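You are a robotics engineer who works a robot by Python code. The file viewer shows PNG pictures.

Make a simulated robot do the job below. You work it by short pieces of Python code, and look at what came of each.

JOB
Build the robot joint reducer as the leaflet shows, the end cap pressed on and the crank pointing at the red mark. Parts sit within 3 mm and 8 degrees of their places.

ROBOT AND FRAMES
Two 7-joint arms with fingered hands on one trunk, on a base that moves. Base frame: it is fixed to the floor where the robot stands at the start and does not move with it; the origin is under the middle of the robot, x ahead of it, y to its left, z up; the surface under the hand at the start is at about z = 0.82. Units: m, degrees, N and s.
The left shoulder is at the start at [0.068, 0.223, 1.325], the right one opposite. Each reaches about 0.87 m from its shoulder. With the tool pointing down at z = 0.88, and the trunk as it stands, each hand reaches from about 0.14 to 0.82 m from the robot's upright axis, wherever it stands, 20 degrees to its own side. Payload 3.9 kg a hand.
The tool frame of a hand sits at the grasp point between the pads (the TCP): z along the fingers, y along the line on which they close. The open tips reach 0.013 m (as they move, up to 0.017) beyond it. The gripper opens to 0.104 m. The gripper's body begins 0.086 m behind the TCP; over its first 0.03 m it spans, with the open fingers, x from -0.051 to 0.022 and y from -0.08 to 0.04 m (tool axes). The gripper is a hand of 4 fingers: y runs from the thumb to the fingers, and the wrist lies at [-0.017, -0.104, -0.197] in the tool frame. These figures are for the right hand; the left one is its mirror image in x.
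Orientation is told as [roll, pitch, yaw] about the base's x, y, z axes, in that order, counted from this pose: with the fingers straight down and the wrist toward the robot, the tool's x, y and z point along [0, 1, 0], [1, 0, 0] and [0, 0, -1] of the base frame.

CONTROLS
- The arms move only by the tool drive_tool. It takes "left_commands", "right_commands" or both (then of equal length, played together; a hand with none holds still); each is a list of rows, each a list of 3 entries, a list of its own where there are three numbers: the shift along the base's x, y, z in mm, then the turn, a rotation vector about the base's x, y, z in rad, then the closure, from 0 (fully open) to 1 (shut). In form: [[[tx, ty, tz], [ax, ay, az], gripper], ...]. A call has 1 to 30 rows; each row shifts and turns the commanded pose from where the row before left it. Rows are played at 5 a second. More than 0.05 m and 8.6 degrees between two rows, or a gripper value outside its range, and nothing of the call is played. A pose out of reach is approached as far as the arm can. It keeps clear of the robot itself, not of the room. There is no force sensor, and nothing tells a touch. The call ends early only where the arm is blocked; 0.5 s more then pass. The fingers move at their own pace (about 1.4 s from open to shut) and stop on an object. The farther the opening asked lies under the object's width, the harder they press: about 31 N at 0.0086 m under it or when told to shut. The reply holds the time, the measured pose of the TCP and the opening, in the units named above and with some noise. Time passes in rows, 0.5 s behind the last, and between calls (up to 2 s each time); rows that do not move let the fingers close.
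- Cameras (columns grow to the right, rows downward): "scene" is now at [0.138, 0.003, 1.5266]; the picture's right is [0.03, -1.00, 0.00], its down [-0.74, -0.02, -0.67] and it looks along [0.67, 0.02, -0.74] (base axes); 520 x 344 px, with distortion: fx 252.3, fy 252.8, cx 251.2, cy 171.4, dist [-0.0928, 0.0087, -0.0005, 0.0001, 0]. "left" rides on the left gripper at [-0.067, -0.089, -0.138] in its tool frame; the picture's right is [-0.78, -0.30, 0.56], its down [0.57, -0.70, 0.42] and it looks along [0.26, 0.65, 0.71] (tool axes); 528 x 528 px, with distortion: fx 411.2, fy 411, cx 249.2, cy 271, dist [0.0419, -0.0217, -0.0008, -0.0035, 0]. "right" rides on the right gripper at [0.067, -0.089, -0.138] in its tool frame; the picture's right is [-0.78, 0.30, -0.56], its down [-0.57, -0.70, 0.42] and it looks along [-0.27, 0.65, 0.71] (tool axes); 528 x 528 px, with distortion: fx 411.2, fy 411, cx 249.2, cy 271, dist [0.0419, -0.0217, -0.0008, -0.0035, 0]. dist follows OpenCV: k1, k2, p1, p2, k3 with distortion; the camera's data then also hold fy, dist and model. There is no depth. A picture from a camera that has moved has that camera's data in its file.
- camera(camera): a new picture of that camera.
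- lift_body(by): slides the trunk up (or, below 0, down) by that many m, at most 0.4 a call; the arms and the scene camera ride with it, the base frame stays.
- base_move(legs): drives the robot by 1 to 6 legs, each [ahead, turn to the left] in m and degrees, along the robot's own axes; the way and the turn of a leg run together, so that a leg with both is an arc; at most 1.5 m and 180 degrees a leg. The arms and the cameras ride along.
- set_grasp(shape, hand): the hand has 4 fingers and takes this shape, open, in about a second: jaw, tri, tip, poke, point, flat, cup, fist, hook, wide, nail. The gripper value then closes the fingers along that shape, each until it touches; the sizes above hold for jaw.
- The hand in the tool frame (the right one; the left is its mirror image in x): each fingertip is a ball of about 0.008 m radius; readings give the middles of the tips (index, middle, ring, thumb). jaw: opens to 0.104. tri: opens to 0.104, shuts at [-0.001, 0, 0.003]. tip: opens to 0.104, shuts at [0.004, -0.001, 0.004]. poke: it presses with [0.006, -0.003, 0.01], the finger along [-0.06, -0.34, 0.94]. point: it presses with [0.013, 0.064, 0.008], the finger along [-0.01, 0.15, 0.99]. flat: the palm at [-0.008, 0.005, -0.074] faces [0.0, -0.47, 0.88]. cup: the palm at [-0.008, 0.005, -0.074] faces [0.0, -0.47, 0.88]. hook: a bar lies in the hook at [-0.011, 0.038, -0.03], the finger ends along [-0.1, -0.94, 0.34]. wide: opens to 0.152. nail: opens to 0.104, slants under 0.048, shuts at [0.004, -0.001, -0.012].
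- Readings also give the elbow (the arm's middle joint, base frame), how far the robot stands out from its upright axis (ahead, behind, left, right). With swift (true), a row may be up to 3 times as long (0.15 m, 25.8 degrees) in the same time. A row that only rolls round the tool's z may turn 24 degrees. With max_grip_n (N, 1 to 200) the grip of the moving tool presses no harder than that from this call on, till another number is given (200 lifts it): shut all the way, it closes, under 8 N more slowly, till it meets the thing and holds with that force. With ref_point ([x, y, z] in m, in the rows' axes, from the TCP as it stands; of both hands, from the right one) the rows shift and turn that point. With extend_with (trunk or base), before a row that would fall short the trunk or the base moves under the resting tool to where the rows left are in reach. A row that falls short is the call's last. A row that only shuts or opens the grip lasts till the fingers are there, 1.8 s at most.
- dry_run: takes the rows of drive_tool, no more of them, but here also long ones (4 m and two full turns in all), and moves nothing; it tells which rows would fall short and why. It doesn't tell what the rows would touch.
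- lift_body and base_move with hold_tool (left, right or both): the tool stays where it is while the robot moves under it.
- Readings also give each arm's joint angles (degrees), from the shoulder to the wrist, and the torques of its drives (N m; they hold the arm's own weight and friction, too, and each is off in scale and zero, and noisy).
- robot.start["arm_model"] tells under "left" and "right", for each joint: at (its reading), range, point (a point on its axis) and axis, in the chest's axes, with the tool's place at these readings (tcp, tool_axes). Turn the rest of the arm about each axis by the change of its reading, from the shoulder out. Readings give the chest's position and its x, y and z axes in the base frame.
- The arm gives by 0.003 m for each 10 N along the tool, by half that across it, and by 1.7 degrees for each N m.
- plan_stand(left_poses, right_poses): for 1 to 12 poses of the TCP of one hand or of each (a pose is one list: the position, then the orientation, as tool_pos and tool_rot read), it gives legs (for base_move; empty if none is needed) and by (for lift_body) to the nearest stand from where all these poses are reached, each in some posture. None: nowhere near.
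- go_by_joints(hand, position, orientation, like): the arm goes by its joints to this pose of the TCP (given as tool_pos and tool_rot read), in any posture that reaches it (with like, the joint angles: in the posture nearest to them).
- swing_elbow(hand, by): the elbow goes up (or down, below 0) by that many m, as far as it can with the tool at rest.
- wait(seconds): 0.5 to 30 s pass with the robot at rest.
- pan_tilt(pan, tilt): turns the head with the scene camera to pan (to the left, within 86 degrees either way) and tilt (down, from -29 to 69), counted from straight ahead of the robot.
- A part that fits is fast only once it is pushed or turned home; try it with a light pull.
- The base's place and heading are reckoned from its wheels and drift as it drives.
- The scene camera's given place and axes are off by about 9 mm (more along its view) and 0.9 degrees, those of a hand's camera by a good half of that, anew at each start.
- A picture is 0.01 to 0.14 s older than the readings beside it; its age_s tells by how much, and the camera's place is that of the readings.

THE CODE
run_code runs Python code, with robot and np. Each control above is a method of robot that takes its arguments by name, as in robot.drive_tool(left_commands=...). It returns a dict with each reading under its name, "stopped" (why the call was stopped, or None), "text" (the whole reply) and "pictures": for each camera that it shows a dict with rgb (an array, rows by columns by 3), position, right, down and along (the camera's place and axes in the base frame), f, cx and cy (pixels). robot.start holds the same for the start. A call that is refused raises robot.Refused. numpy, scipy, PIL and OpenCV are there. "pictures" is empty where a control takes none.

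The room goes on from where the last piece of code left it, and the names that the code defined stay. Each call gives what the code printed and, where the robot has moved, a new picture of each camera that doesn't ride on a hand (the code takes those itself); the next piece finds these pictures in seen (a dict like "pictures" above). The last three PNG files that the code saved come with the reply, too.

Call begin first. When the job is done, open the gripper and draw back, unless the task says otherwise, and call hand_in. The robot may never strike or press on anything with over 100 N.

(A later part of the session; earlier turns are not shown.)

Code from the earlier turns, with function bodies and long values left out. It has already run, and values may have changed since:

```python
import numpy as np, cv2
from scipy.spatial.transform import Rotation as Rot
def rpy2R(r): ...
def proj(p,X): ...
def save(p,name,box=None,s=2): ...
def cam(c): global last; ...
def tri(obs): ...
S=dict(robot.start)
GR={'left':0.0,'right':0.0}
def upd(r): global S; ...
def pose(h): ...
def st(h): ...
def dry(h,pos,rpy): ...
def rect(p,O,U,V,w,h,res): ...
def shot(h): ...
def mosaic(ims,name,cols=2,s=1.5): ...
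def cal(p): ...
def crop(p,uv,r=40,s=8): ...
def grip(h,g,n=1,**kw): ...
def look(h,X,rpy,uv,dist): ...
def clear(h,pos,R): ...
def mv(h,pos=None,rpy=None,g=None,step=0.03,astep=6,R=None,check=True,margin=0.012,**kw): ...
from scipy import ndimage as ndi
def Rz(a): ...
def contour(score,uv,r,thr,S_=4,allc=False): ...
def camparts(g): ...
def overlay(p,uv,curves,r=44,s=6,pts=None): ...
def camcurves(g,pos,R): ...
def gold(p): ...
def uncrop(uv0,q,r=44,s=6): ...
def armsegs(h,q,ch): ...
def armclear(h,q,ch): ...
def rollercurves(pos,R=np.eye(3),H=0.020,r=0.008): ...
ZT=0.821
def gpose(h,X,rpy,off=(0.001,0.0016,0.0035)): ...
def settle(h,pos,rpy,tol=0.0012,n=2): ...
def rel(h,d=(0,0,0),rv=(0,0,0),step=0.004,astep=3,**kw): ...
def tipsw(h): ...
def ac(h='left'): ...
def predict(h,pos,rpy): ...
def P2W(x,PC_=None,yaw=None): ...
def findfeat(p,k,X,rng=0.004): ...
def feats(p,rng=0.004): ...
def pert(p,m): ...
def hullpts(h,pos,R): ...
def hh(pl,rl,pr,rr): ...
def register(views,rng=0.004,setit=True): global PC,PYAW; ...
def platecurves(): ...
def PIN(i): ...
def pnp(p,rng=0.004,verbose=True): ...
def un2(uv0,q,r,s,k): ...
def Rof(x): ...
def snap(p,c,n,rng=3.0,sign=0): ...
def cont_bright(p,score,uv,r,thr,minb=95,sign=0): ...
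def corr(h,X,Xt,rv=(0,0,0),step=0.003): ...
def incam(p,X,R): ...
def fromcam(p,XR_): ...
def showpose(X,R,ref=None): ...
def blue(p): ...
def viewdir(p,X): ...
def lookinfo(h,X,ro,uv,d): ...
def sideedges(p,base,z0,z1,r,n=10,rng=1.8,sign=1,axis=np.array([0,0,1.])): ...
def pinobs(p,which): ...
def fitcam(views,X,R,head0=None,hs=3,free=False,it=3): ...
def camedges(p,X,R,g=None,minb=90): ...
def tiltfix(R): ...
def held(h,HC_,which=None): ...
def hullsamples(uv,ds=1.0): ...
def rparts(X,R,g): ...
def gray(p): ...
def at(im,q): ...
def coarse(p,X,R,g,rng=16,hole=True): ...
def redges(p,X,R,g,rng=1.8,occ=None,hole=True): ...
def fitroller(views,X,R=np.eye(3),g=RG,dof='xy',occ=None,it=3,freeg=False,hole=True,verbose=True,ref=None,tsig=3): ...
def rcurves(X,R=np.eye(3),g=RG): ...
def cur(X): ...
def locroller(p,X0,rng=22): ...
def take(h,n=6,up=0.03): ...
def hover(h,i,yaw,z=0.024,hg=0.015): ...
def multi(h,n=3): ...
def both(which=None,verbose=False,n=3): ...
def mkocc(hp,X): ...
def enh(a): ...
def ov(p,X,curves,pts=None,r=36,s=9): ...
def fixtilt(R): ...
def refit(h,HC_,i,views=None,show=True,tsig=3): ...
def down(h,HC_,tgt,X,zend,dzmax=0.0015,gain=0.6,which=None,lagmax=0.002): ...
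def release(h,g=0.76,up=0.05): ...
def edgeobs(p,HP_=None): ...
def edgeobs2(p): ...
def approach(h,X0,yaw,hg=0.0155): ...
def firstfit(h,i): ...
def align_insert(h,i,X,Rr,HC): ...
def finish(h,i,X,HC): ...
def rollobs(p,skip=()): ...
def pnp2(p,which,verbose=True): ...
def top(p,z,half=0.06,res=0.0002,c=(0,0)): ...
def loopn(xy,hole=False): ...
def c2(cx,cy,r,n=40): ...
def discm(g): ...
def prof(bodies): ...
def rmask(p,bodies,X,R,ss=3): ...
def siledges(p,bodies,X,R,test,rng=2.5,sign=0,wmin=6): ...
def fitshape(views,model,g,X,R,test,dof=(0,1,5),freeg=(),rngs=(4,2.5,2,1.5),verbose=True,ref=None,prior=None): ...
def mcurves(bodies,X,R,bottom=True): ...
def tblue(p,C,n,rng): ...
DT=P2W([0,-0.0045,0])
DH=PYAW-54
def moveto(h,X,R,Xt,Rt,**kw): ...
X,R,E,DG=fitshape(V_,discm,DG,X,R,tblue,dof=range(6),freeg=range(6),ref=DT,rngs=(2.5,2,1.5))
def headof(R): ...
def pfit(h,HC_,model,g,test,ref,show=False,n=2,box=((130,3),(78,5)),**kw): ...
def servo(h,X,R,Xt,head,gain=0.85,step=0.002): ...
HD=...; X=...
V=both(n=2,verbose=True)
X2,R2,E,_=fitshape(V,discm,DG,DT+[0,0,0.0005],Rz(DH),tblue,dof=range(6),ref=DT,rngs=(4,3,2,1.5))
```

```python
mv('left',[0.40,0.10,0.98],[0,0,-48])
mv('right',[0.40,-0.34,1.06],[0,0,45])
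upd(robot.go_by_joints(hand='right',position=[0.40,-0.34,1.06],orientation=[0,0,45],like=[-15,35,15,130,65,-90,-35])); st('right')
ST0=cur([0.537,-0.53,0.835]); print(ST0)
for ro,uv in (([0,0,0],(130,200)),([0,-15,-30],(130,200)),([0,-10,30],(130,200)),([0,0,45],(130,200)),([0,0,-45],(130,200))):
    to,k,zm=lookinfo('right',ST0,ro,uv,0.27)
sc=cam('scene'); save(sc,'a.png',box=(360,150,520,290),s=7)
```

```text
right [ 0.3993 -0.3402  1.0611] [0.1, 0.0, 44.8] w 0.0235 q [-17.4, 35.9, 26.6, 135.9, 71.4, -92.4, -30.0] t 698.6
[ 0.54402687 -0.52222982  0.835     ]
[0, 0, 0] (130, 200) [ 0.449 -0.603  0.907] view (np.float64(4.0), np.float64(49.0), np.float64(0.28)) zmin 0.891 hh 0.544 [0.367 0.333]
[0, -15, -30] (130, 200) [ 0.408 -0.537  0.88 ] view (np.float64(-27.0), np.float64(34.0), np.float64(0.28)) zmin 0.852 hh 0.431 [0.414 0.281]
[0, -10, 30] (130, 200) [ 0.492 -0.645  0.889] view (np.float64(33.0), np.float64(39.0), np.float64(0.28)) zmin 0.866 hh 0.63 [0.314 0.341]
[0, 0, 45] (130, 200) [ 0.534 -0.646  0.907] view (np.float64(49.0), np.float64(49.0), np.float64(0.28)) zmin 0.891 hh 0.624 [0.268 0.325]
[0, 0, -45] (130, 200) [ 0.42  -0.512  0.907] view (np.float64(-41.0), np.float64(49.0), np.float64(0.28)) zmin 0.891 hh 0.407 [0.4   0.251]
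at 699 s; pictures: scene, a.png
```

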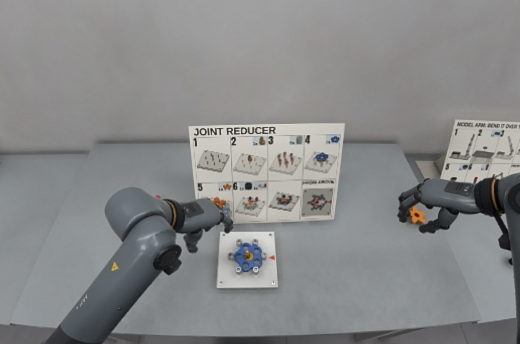

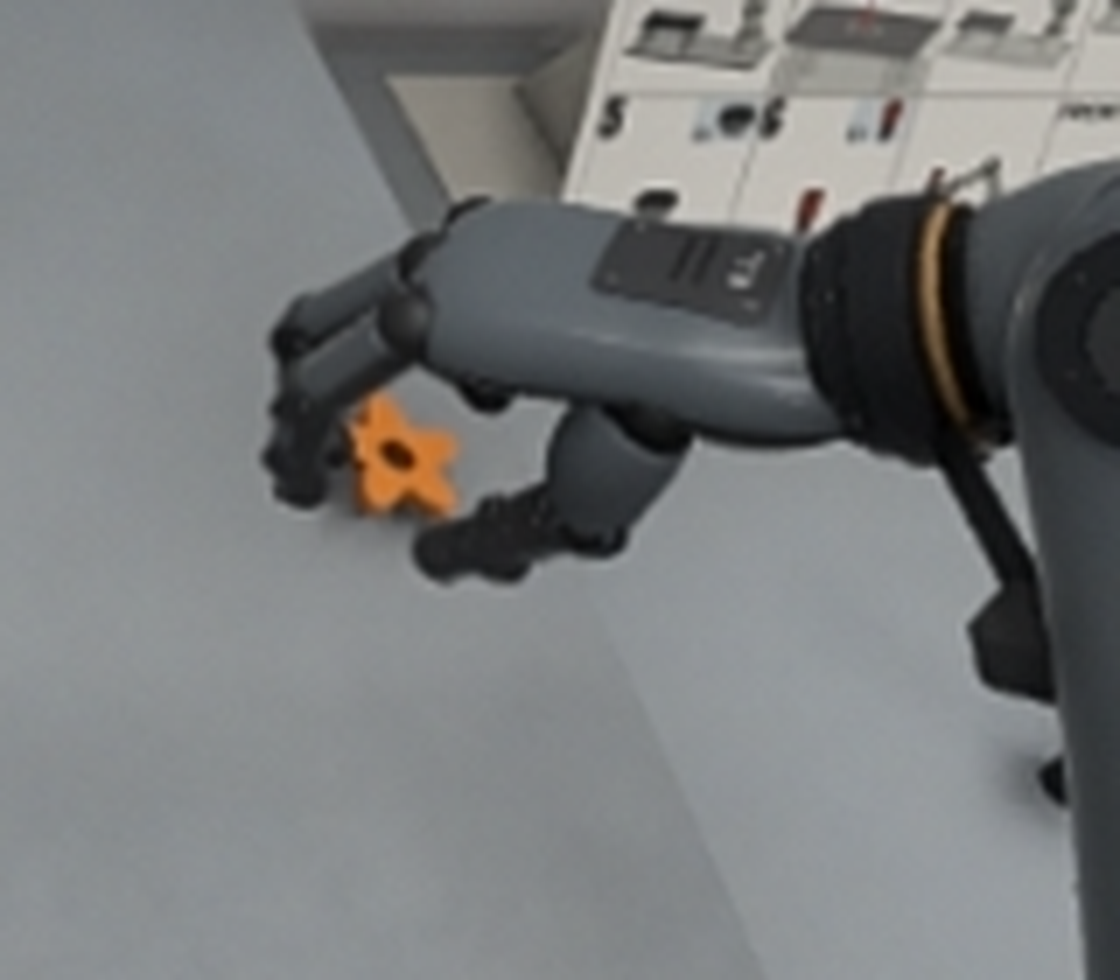

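```python
SV=[]
for ro,uv,d in (([0,0,0],(150,200),0.28),([0,0,-45],(130,200),0.27),([0,-15,-30],(130,200),0.27)):
    to=look('right',ST0,ro,uv,d)
    if not SV: mv('right',to+[0,0,0.06],ro)
    mv('right',to,ro); st('right')
    upd(robot.wait(seconds=0.5)); SV.append(cal(multi('right',3)))
mosaic(SV,'a.png',cols=3,s=1)
mosaic([crop(p,proj(p,ST0)[0],r=80,s=4) for p in SV],'b.png',cols=3,s=1)
```

```text
right [ 0.4375 -0.592   0.9077] [-0.1, -0.1, -0.1] w 0.0235 q [-9.4, 34.0, 31.1, 90.2, 51.9, -65.9, -29.8] t 702.0
right [ 0.4183 -0.5125  0.9071] [-0.1, 0.0, -45.5] w 0.0235 q [-13.4, 11.4, 21.7, 109.9, -0.9, -68.5, 27.7] t 704.5
right [ 0.4063 -0.5381  0.8804] [-0.2, -15.0, -30.1] w 0.0235 q [-24.5, 13.4, 21.2, 107.4, 10.2, -38.5, 13.8] t 706.2
at 707 s; pictures: scene, a.png, b.png
```

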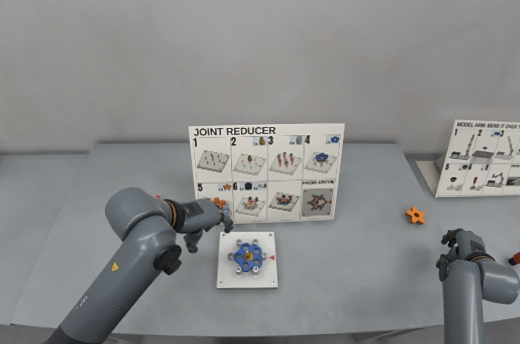

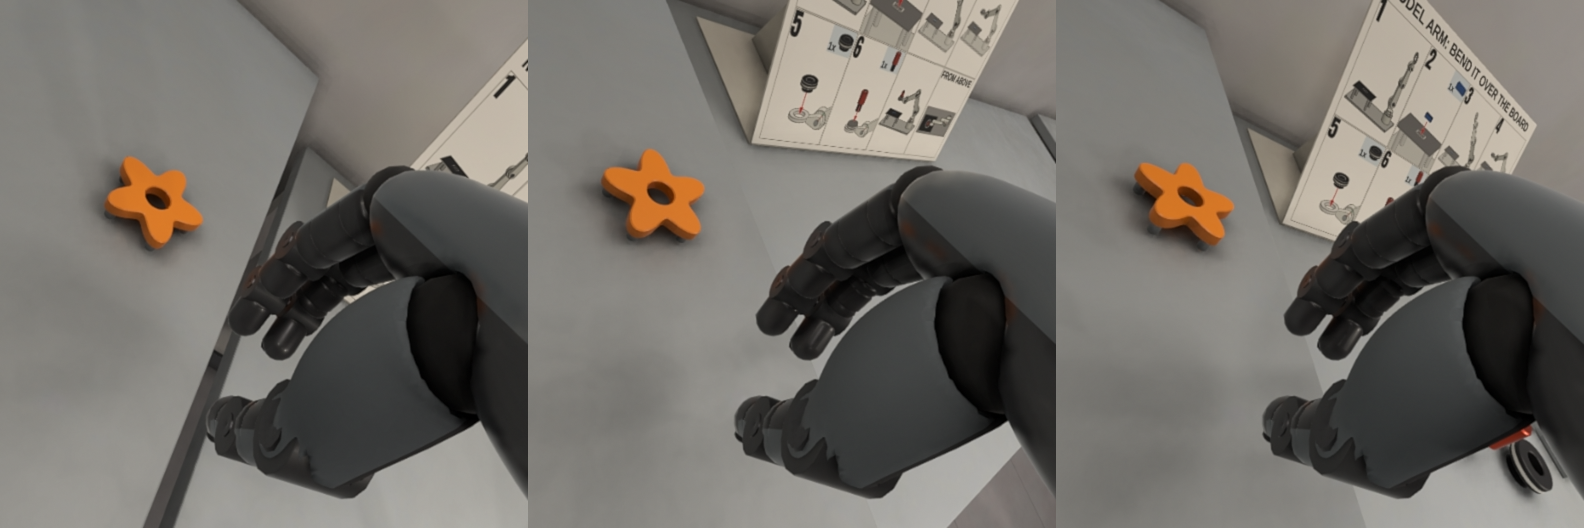

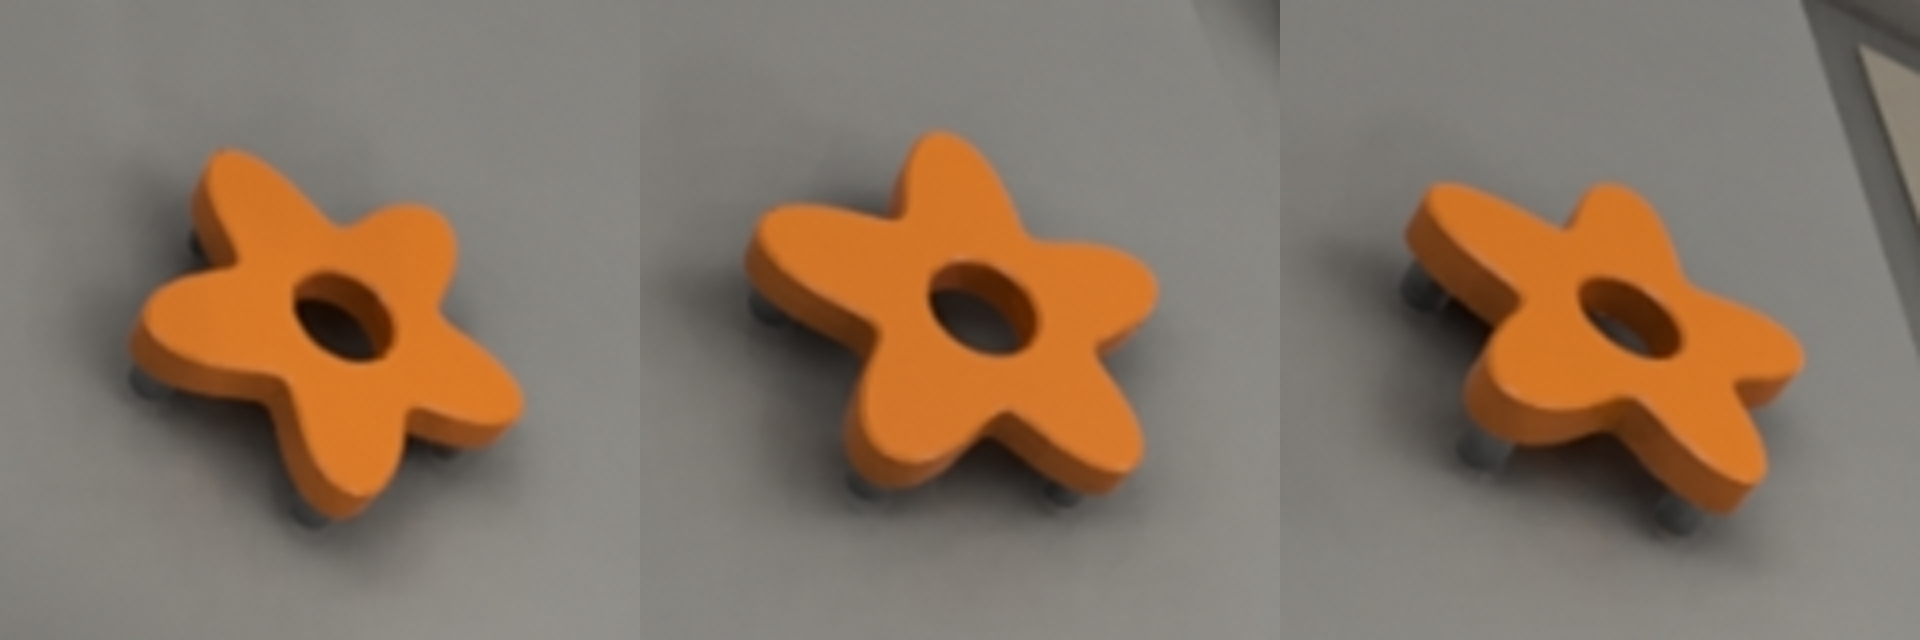

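```python
obs=[(SV[0],uncrop(proj(SV[0],ST0)[0],np.array([344,316]),r=80,s=4)),(SV[1],uncrop(proj(SV[1],ST0)[0],np.array([984-640,307]),r=80,s=4)),(SV[2],uncrop(proj(SV[2],ST0)[0],np.array([1630-1280,317]),r=80,s=4))]
t_=tri(obs); print(t_)
SC=np.array(t_[0] if isinstance(t_,tuple) else t_); print(SC, SC[2]-ZT)
ims=[rect(p,SC+[0.05,0.05,0],np.array([0,-1.,0]),np.array([-1.,0,0]),0.1,0.1,0.0002) for p in SV]
mosaic(ims,'a.png',cols=3,s=1)
```

```text
(array([ 0.54427895, -0.52502097,  0.83788495]), [0.6, 0.3, 0.9])
[ 0.54427895 -0.52502097  0.83788495] 0.0168849534223684
at 707 s; pictures: a.png
```

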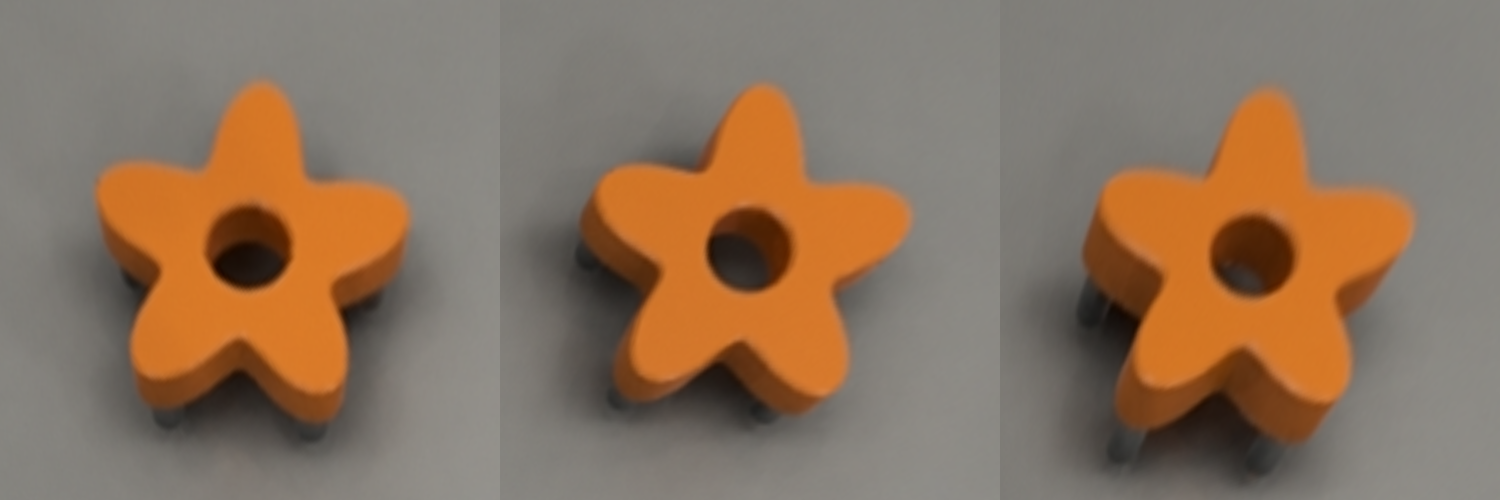

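```python
def starm(g):
    ro,ri,pw,H,rc,a2=g; t=np.linspace(0,2*np.pi,200,endpoint=False); u=(1+np.cos(5*t))/2
    r=ri+(ro-ri)*(u+1e-6)**(pw*100)+a2*4*u*(1-u)
    return [([loopn(np.c_[r*np.cos(t),r*np.sin(t)]),loopn(c2(0,0,rc,48),True)],-H,0,0.0006)]
def orange(p):
    a=ndi.gaussian_filter(p['rgb'].astype(float),(0.6,0.6,0)); return (a[...,0]-a[...,2])/(a[...,0]+a[...,2]+20)*100
def torange(p,C,n,rng):
    b=orange(p); G=gray(p); d=rng+1
    return (at(b,C-d*n)>35)&(at(b,C+d*n)<15)&(at(G,C+d*n)>55)
SG=[0.033,0.018,0.008,0.008,0.0085,0]
Xs,Rs,E,SG=fitshape(SV,starm,SG,SC,Rz(-5),torange,dof=(0,1,2,5),freeg=(0,1,2,3,5),rngs=(4,3,2,1.5,1.5),ref=np.array([0,0,ZT]))
mosaic([overlay(p,proj(p,Xs)[0],mcurves(starm(SG),Xs,Rs)+[np.c_[c2(0.0264*np.cos(a),0.0264*np.sin(a),0.0035),np.full(40,z)]@Rs.T+Xs for a in np.radians(np.arange(5)*72) for z in (-0.018,)],r=65,s=5,pts=e) for p,e in zip(SV,E)],'a.png',cols=3,s=1)
```

```text
pos [ 544.4  -524.66   17.5 ] tilt about x,y [-0.  0.] head -5.3
  n [126, 122, 74] med 0.14 [32.81 18.31 10.78  8.56  8.5   0.26]
at 707 s; pictures: a.png
```

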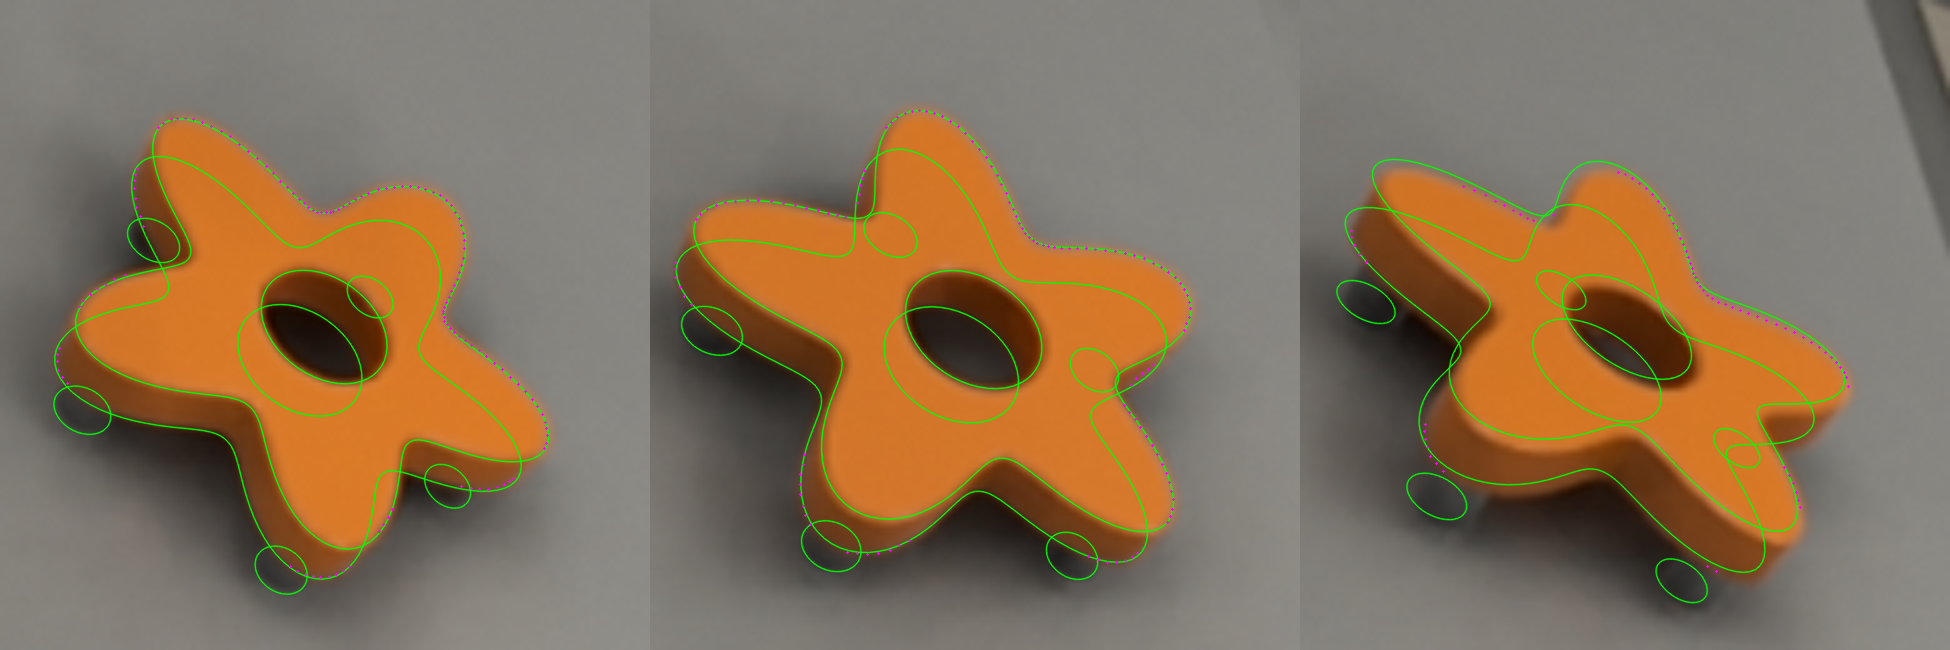

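```python
xy=starm(SG)[0][0][0][0]
for rb in (0.008,0.006,0.004):
    rs=np.arange(0.018,0.04,0.0001); d=[np.linalg.norm(xy-r*np.array([np.cos(np.radians(36)),np.sin(np.radians(36))]),axis=1).min() for r in rs]
    r=rs[np.argmax(np.array(d)>rb)]; c=r*np.array([np.cos(np.radians(36)),np.sin(np.radians(36))]); k=np.linalg.norm(xy-c,axis=1).argmin()
    print(rb,round(r,4),'chord',round(2*r*np.sin(np.radians(72)),4),'contact',Rz(-36)[:2,:2]@xy[k])
mv('right',[0.44,-0.51,0.95],[0,0,-33])
upd(robot.set_grasp(shape='tip',hand='right')); GR['right']=0
for g in (0.62,0.52,0.42):
    grip('right',g,2,max_grip_n=6); print(g,S['right_gripper_width'],S['right_fingertips'])
```

```text
0.008 0.028 chord 0.0533 contact [ 0.02242314 -0.00575728]
0.006 0.0253 chord 0.0481 contact [0.02074333 0.003957  ]
0.004 0.0226 chord 0.043 contact [0.01939466 0.00245011]
pose error mm [2.7 1.9 2.5]
0.62 0.0389 [[0.009, 0.0258, 0.0029], [-0.0108, -0.0035, -0.0464], [-0.0303, -0.0073, -0.0545], [0.0002, -0.0302, 0.0031]]
0.52 0.0495 [[0.0099, 0.0322, 0.0033], [-0.0111, -0.0026, -0.0465], [-0.0303, -0.0073, -0.0545], [-0.0008, -0.0339, 0.0028]]
0.42 0.0601 [[0.0095, 0.0379, 0.004], [-0.0111, -0.0026, -0.0465], [-0.0303, -0.0073, -0.0545], [-0.0003, -0.039, 0.0029]]
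at 713 s; pictures: scene
```

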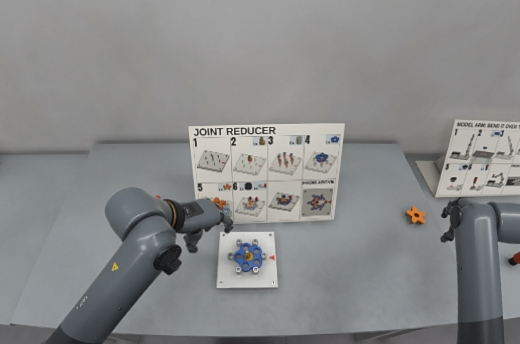

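```python
def d2(a): a=np.radians(a); return np.array([np.cos(a),np.sin(a),0])
def stargrasp(Xs,Rs,dz=-0.0035):
    h=headof(Rs); yaw=h-18-9.3; M=Xs+0.028*np.cos(np.radians(72))*d2(h+252)+[0,0,dz]
    return M-rpy2R([0,0,yaw])@np.array([0.0046,-0.002,0.003]),[0,0,yaw]
grip('right',0.45,1)
gp,gr=stargrasp(Xs,Rs); print(gp,gr)
mv('right',gp+[0,0,0.06],gr); mv('right',gp+[0,0,0.022],gr,step=0.012); settle('right',gp+[0,0,0.022],gr); st('right')
p=cal(multi('right',3))
X1,R1,E,_=fitshape([p],starm,SG,Xs,Rs,torange,dof=(0,1,5),rngs=(6,4,3,2,1.5),ref=Xs)
mosaic([overlay(p,proj(p,X1)[0],mcurves(starm(SG),X1,R1),r=130,s=3,pts=E[0]),cv2.resize(p['rgb'],(780,780))],'a.png',s=1)
```

```text
[ 0.54019493 -0.53756149  0.83799518] [0, 0, np.float64(-32.571455419247414)]
right [ 0.5403 -0.5376  0.859 ] [-0.1, 0.0, -32.6] w 0.0568 q [3.8, 24.9, 14.4, 79.8, 10.3, -55.0, 21.2] t 716.5
pos [ 0.8  -1.06  0.  ] tilt about x,y [-0.  0.] head -5.2
  n [123] med 0.13
at 717 s; pictures: scene, a.png
```

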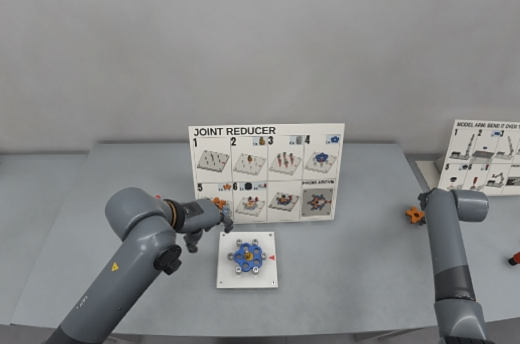

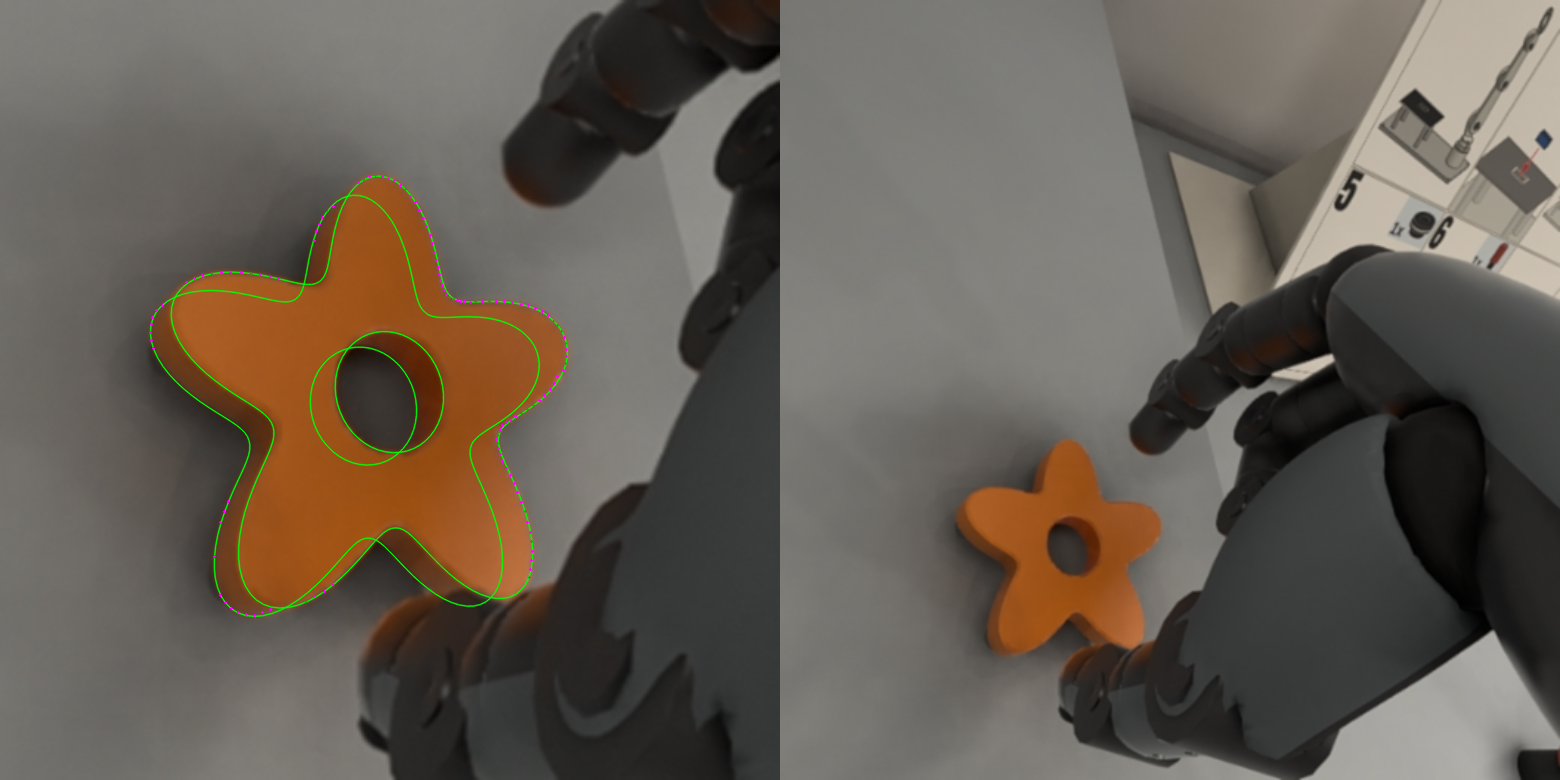

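```python
gp,gr=stargrasp(X1,R1); mv('right',gp,gr,step=0.005); settle('right',gp,gr); st('right')
p=cal(multi('right',3))
X2,R2,E,_=fitshape([p],starm,SG,X1,R1,torange,dof=(0,1,5),rngs=(6,4,3,2,1.5),ref=Xs)
T=tipsw('right')[[0,3]]; 
for t in T:
    v=t-X2; print('r',np.linalg.norm(v[:2]).round(4),'ang',np.degrees(np.arctan2(v[1],v[0])).round(1),'dz',v[2].round(4))
mosaic([overlay(p,proj(p,X2)[0],mcurves(starm(SG),X2,R2),r=130,s=3,pts=E[0]),cv2.resize(p['rgb'],(780,780))],'a.png',s=1)
```

```text
right [ 0.5411 -0.5376  0.8379] [0.3, 0.2, -32.8] w 0.0568 q [4.7, 24.4, 14.0, 75.6, 10.1, -51.9, 21.2] t 719.9
pos [ 0.87 -0.48  0.  ] tilt about x,y [-0.  0.] head -5.4
  n [96] med 0.18 
r 0.0382 ang -37.0 dz -0.0043
r 0.0373 ang 168.0 dz -0.003
at 720 s; pictures: scene, a.png
```

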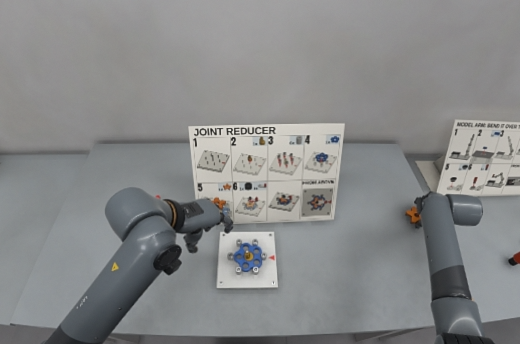

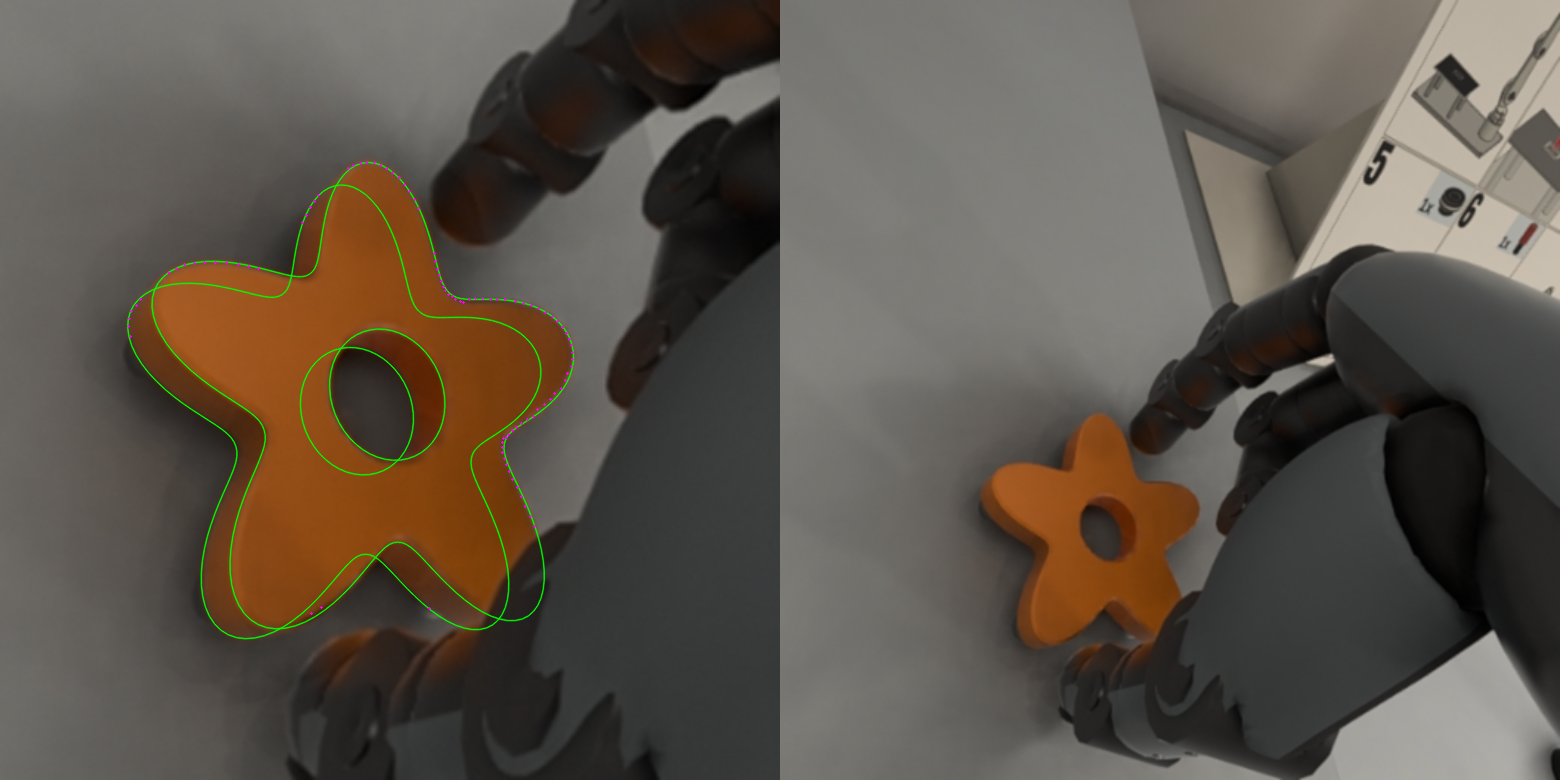

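```python
grip('right',0.58,1,max_grip_n=6); grip('right',1.0); grip('right',1.0,3); print(S['right_gripper_width'],S['right_fingertips'])
a=cal(multi('right',2))
X3,R3,E3,_=fitshape([a],starm,SG,X2,R2,torange,dof=(0,1,5),rngs=(6,4,3,2,1.5),ref=Xs)
HS=incam(a,X3,R3)
rel('right',(0,0,0.02),step=0.005); upd(robot.wait(seconds=0.5)); print(S['right_gripper_width'],S['right_fingertips'])
b=cal(multi('right',2)); X4,R4=fromcam(b,HS)
X4,R4,E4,_=fitshape([b],starm,SG,X4,R4,torange,dof=range(6),rngs=(4,3,2,1.5),ref=Xs)
mosaic([overlay(a,proj(a,X3)[0],mcurves(starm(SG),X3,R3),r=130,s=3,pts=E3[0]),overlay(b,proj(b,X4)[0],mcurves(starm(SG),X4,R4),r=130,s=3,pts=E4[0])],'a.png',s=1)
```

```text
0.0315 [[0.0089, 0.0218, 0.0042], [-0.011, -0.003, -0.0568], [-0.0301, -0.0049, -0.0642], [-0.0019, -0.0259, 0.0027]]
pos [ 1.4  -1.67  0.  ] tilt about x,y [-0.  0.] head -3.6
  n [81] med 0.18 
0.0315 [[0.0089, 0.0218, 0.0042], [-0.011, -0.0021, -0.0569], [-0.0305, -0.0037, -0.0641], [0.0004, -0.0261, 0.0034]]
pos [ 1.01 -1.99 20.22] tilt about x,y [-1.3  0.4] head -5.5
  n [156] med 0.15
at 725 s; pictures: scene, a.png
```

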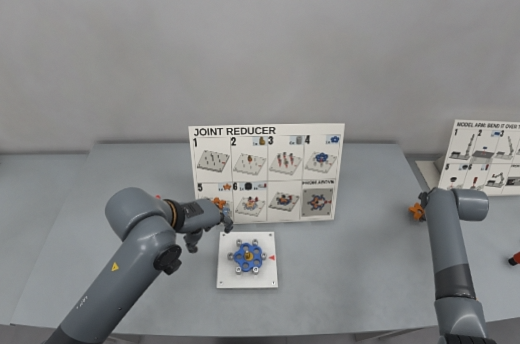

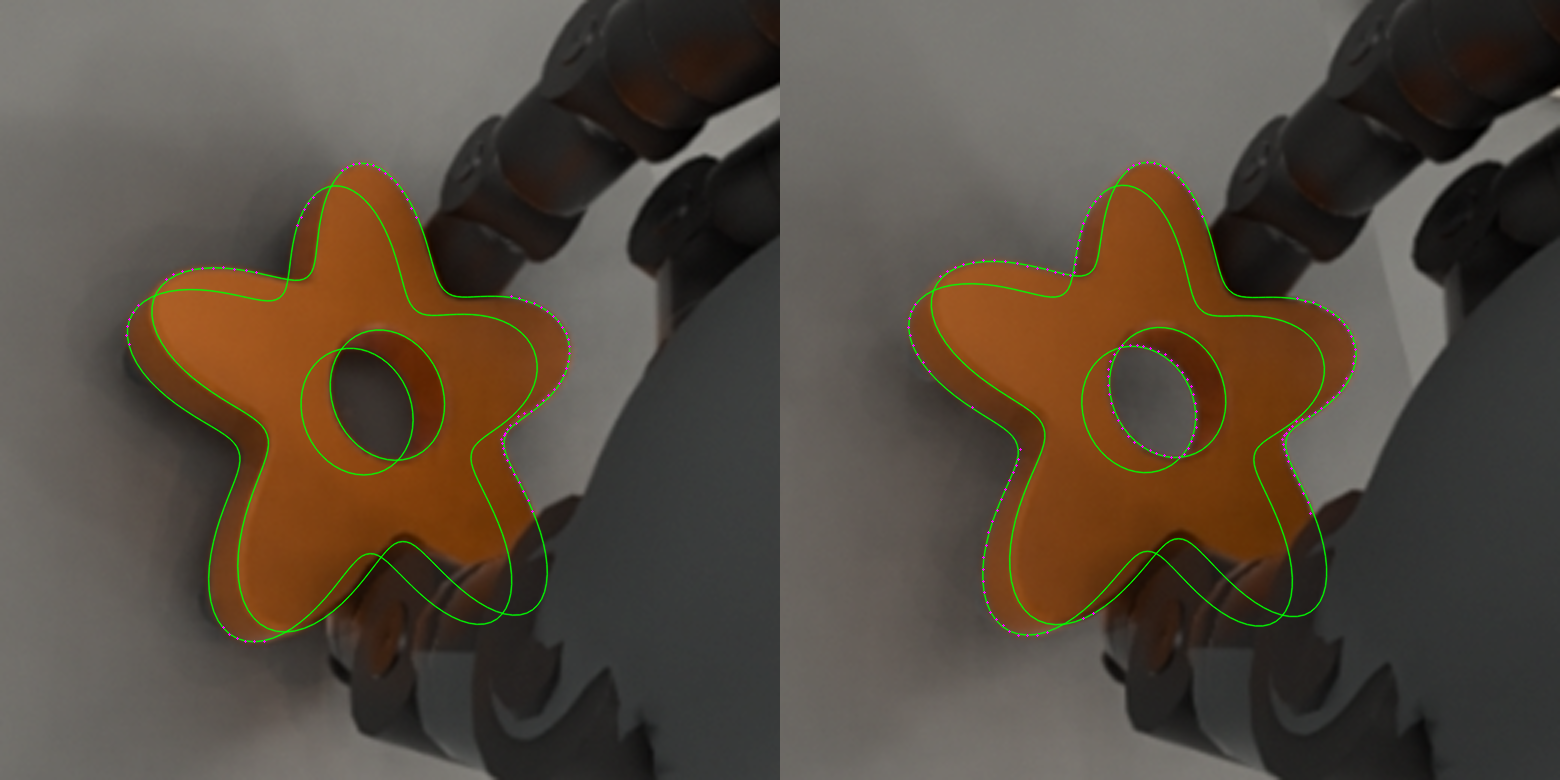

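```python
HS=incam(b,X4,R4)
STT=P2W([0,0,0.020]); SH=91.3
rel('right',(0,0,0.07),step=0.015)
mv('right',[0.44,-0.40,0.96],[0,0,10],step=0.02,astep=4); st('right')
mv('right',[0.42,-0.24,0.96],[0,0,55],step=0.02,astep=4); st('right')
b=cal(shot('right')); X4,R4=fromcam(b,HS)
X4,R4,E4,_=fitshape([b],starm,SG,X4,R4,torange,dof=range(6),rngs=(4,3,2,1.5),ref=STT); HS=incam(b,X4,R4)
p0,Rh=pose('right'); D=Rz(SH)@R4.T; pt=STT+D@(p0-X4); Rt=D@Rh
rt=Rot.from_matrix(Rt@rpy2R([0,0,0]).T).as_euler('xyz',degrees=True); print(pt,rt)
for ro in ([0,-20,-45],[0,-20,-55],[0,-15,-50]):
    to=look('left',P2W([0,0,0.025]),ro,(368,190),0.305); print(ro,to.round(3),hh(to,ro,pt,rt),hh(to,ro,pt+[0,0,0.06],rt),clear('left',to,rpy2R(ro)))
dry('right',pt,rt)
```

```text
right [ 0.4422 -0.3979  0.9592] [-0.4, 0.2, 10.6] w 0.0295 q [-20.6, 30.5, 14.8, 124.0, 41.4, -70.1, -9.6] t 728.9
right [ 0.4193 -0.2389  0.9602] [0.0, -0.2, 54.6] w 0.0308 q [-16.9, 37.2, 0.2, 131.4, 58.6, -75.8, -33.3] t 731.6
pos [   1.98 -250.84  103.33] tilt about x,y [-0.7 -3.2] head 82.6
  n [151] med 0.13 
[0.41797604 0.01349092 0.85634537] [ 3.02171765  1.09437225 63.22049282]
[0, -20, -45] [0.377 0.172 0.908] 0.046 0.036 (0.4351952736063621, 0.12108922793887689)
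[0, -20, -55] [0.405 0.175 0.908] 0.039 0.025 (0.4100130284848808, 0.10061887858315485)
[0, -15, -50] [0.394 0.171 0.919] 0.037 0.023 (0.41660376925346326, 0.10931002136083502)
every row is in reach
right fingertips at the last pose, as now bent (base frame): [[0.419, 0.036, 0.853], [0.43, 0.005, 0.913], [0.446, -0.005, 0.919], [0.406, -0.011, 0.854]]
at 732 s; pictures: scene
```

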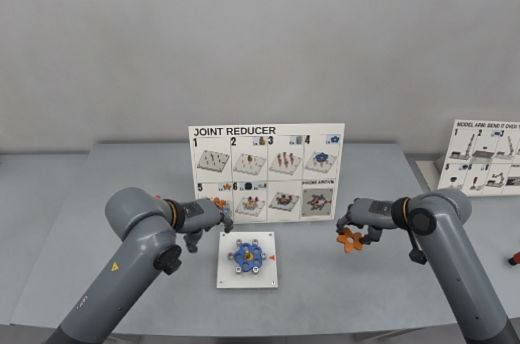

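```python
ro=[0,-20,-45]; to=look('left',P2W([0,0,0.028]),ro,(368,190),0.305)
mv('left',to+[0,0,0.04],ro); mv('left',to,ro); st('left')
moveto('right',X4,R4,STT+[0,0,0.075],Rz(SH),step=0.02,astep=4); st('right')
X,R,HS,V=pfit('right',HS,starm,SG,torange,STT,show=True)
mosaic(V,'b.png',s=1.5)
```

```text
left [0.3785 0.1739 0.9101] [0.3, -20.0, -45.2] w 0.0691 q [-32.9, 34.5, -16.2, 134.3, 49.2, -38.9, -34.8] t 734.3
right [0.4181 0.0105 0.9316] [2.9, 1.0, 63.6] w 0.0314 q [2.9, 20.7, -38.3, 122.4, 30.9, -76.1, -13.9] t 737.5
pos [-0.39 -0.6  76.  ] tilt about x,y [-0.7 -1.2] head 91.8
  n [67, 126] med 0.18
at 738 s; pictures: scene, a.png, b.png
```

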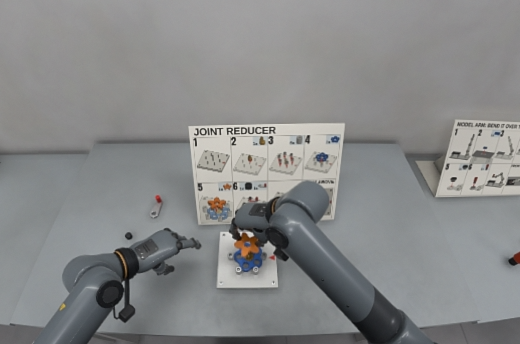

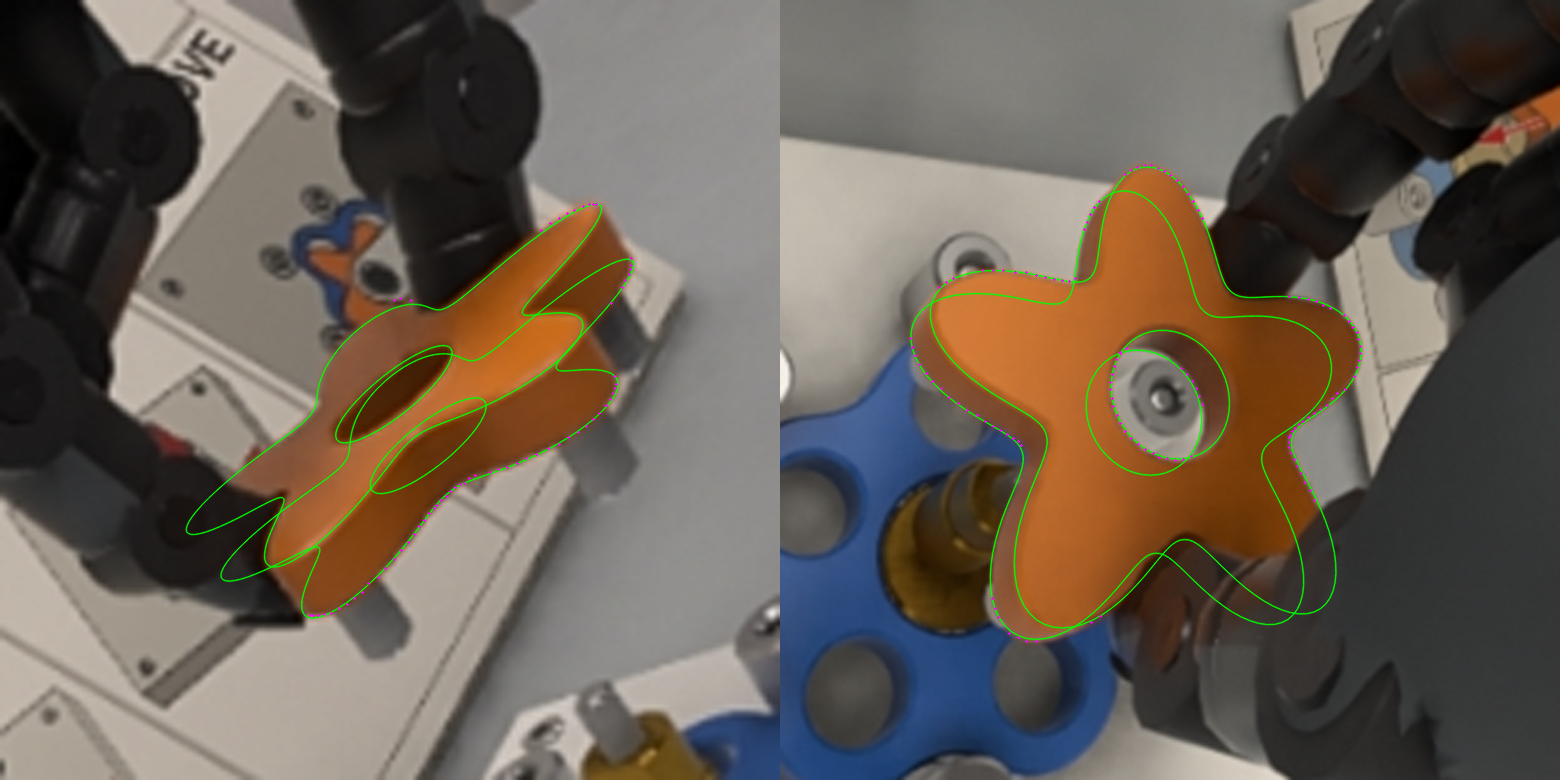

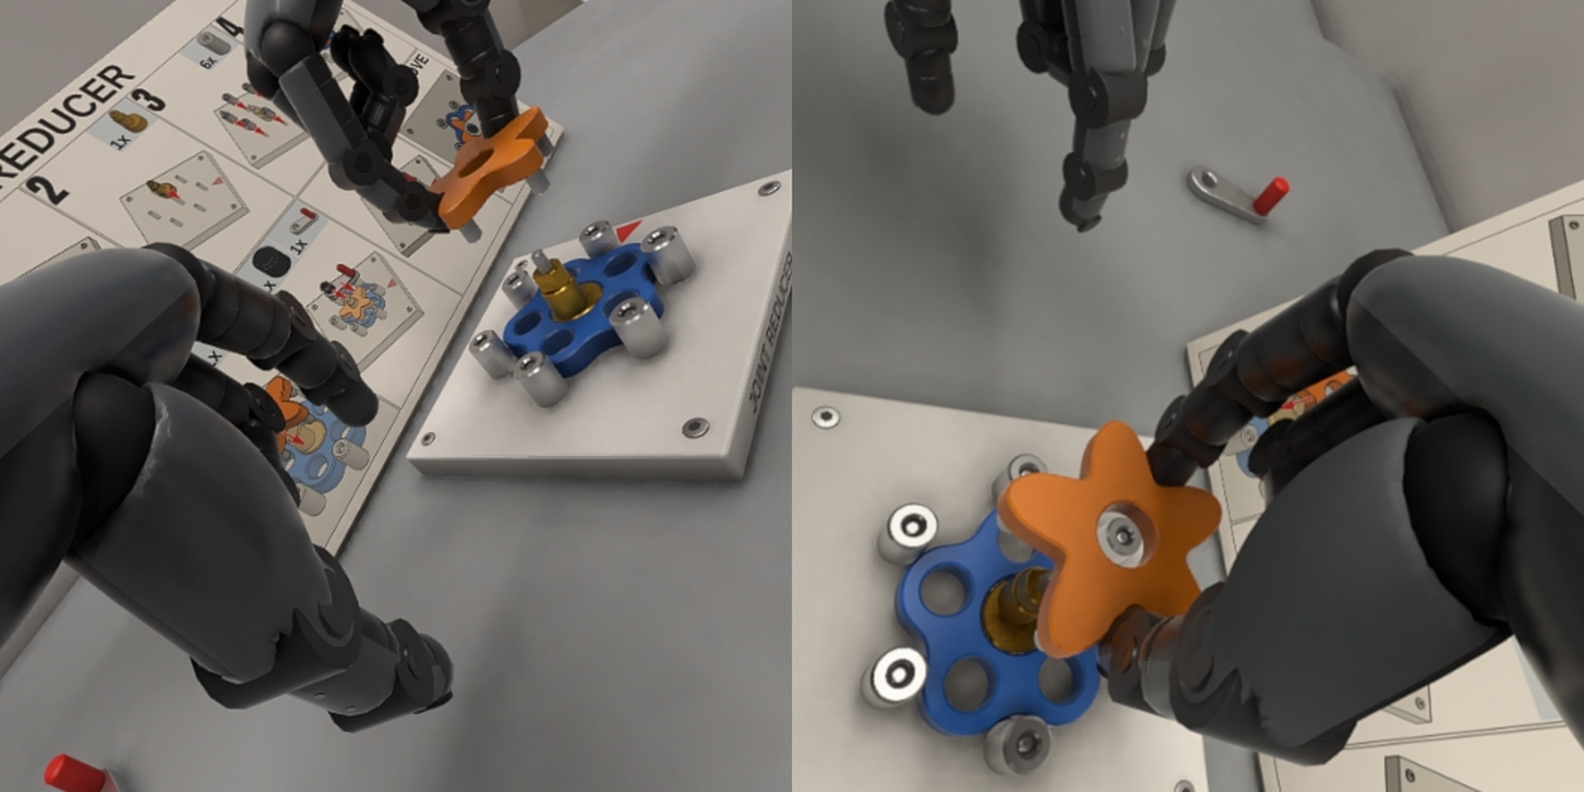

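```python
servo('right',X,R,STT+[0,0,0.042],SH,step=0.007)
X,R,HS,V=pfit('right',HS,starm,SG,torange,STT)
servo('right',X,R,STT+[0,0,0.029],SH,step=0.004)
X,R,HS,V=pfit('right',HS,starm,SG,torange,STT,show=True); st('right')
Xd,Rd,E,_=fitshape(V,discm,DG,DT+[0,0,0.0006],Rz(DH),tblue,dof=(0,1,5),ref=DT,rngs=(2,1.5))
```

```text
pos [-0.07  0.21 42.73] tilt about x,y [-0.1 -0.2] head 91.4
  n [105, 118] med 0.13 
pos [ 0.35 -0.18 29.16] tilt about x,y [-0.1  0.1] head 91.3
  n [76, 104] med 0.14 
right [0.4182 0.0112 0.8853] [4.5, 1.2, 63.3] w 0.0314 q [1.8, 20.4, -39.3, 115.4, 31.5, -69.7, -16.5] t 741.6
pos [0.04 0.11 0.6 ] tilt about x,y [-0.  0.] head -52.8
  n [108, 90] med 0.29
at 742 s; pictures: scene, a.png
```

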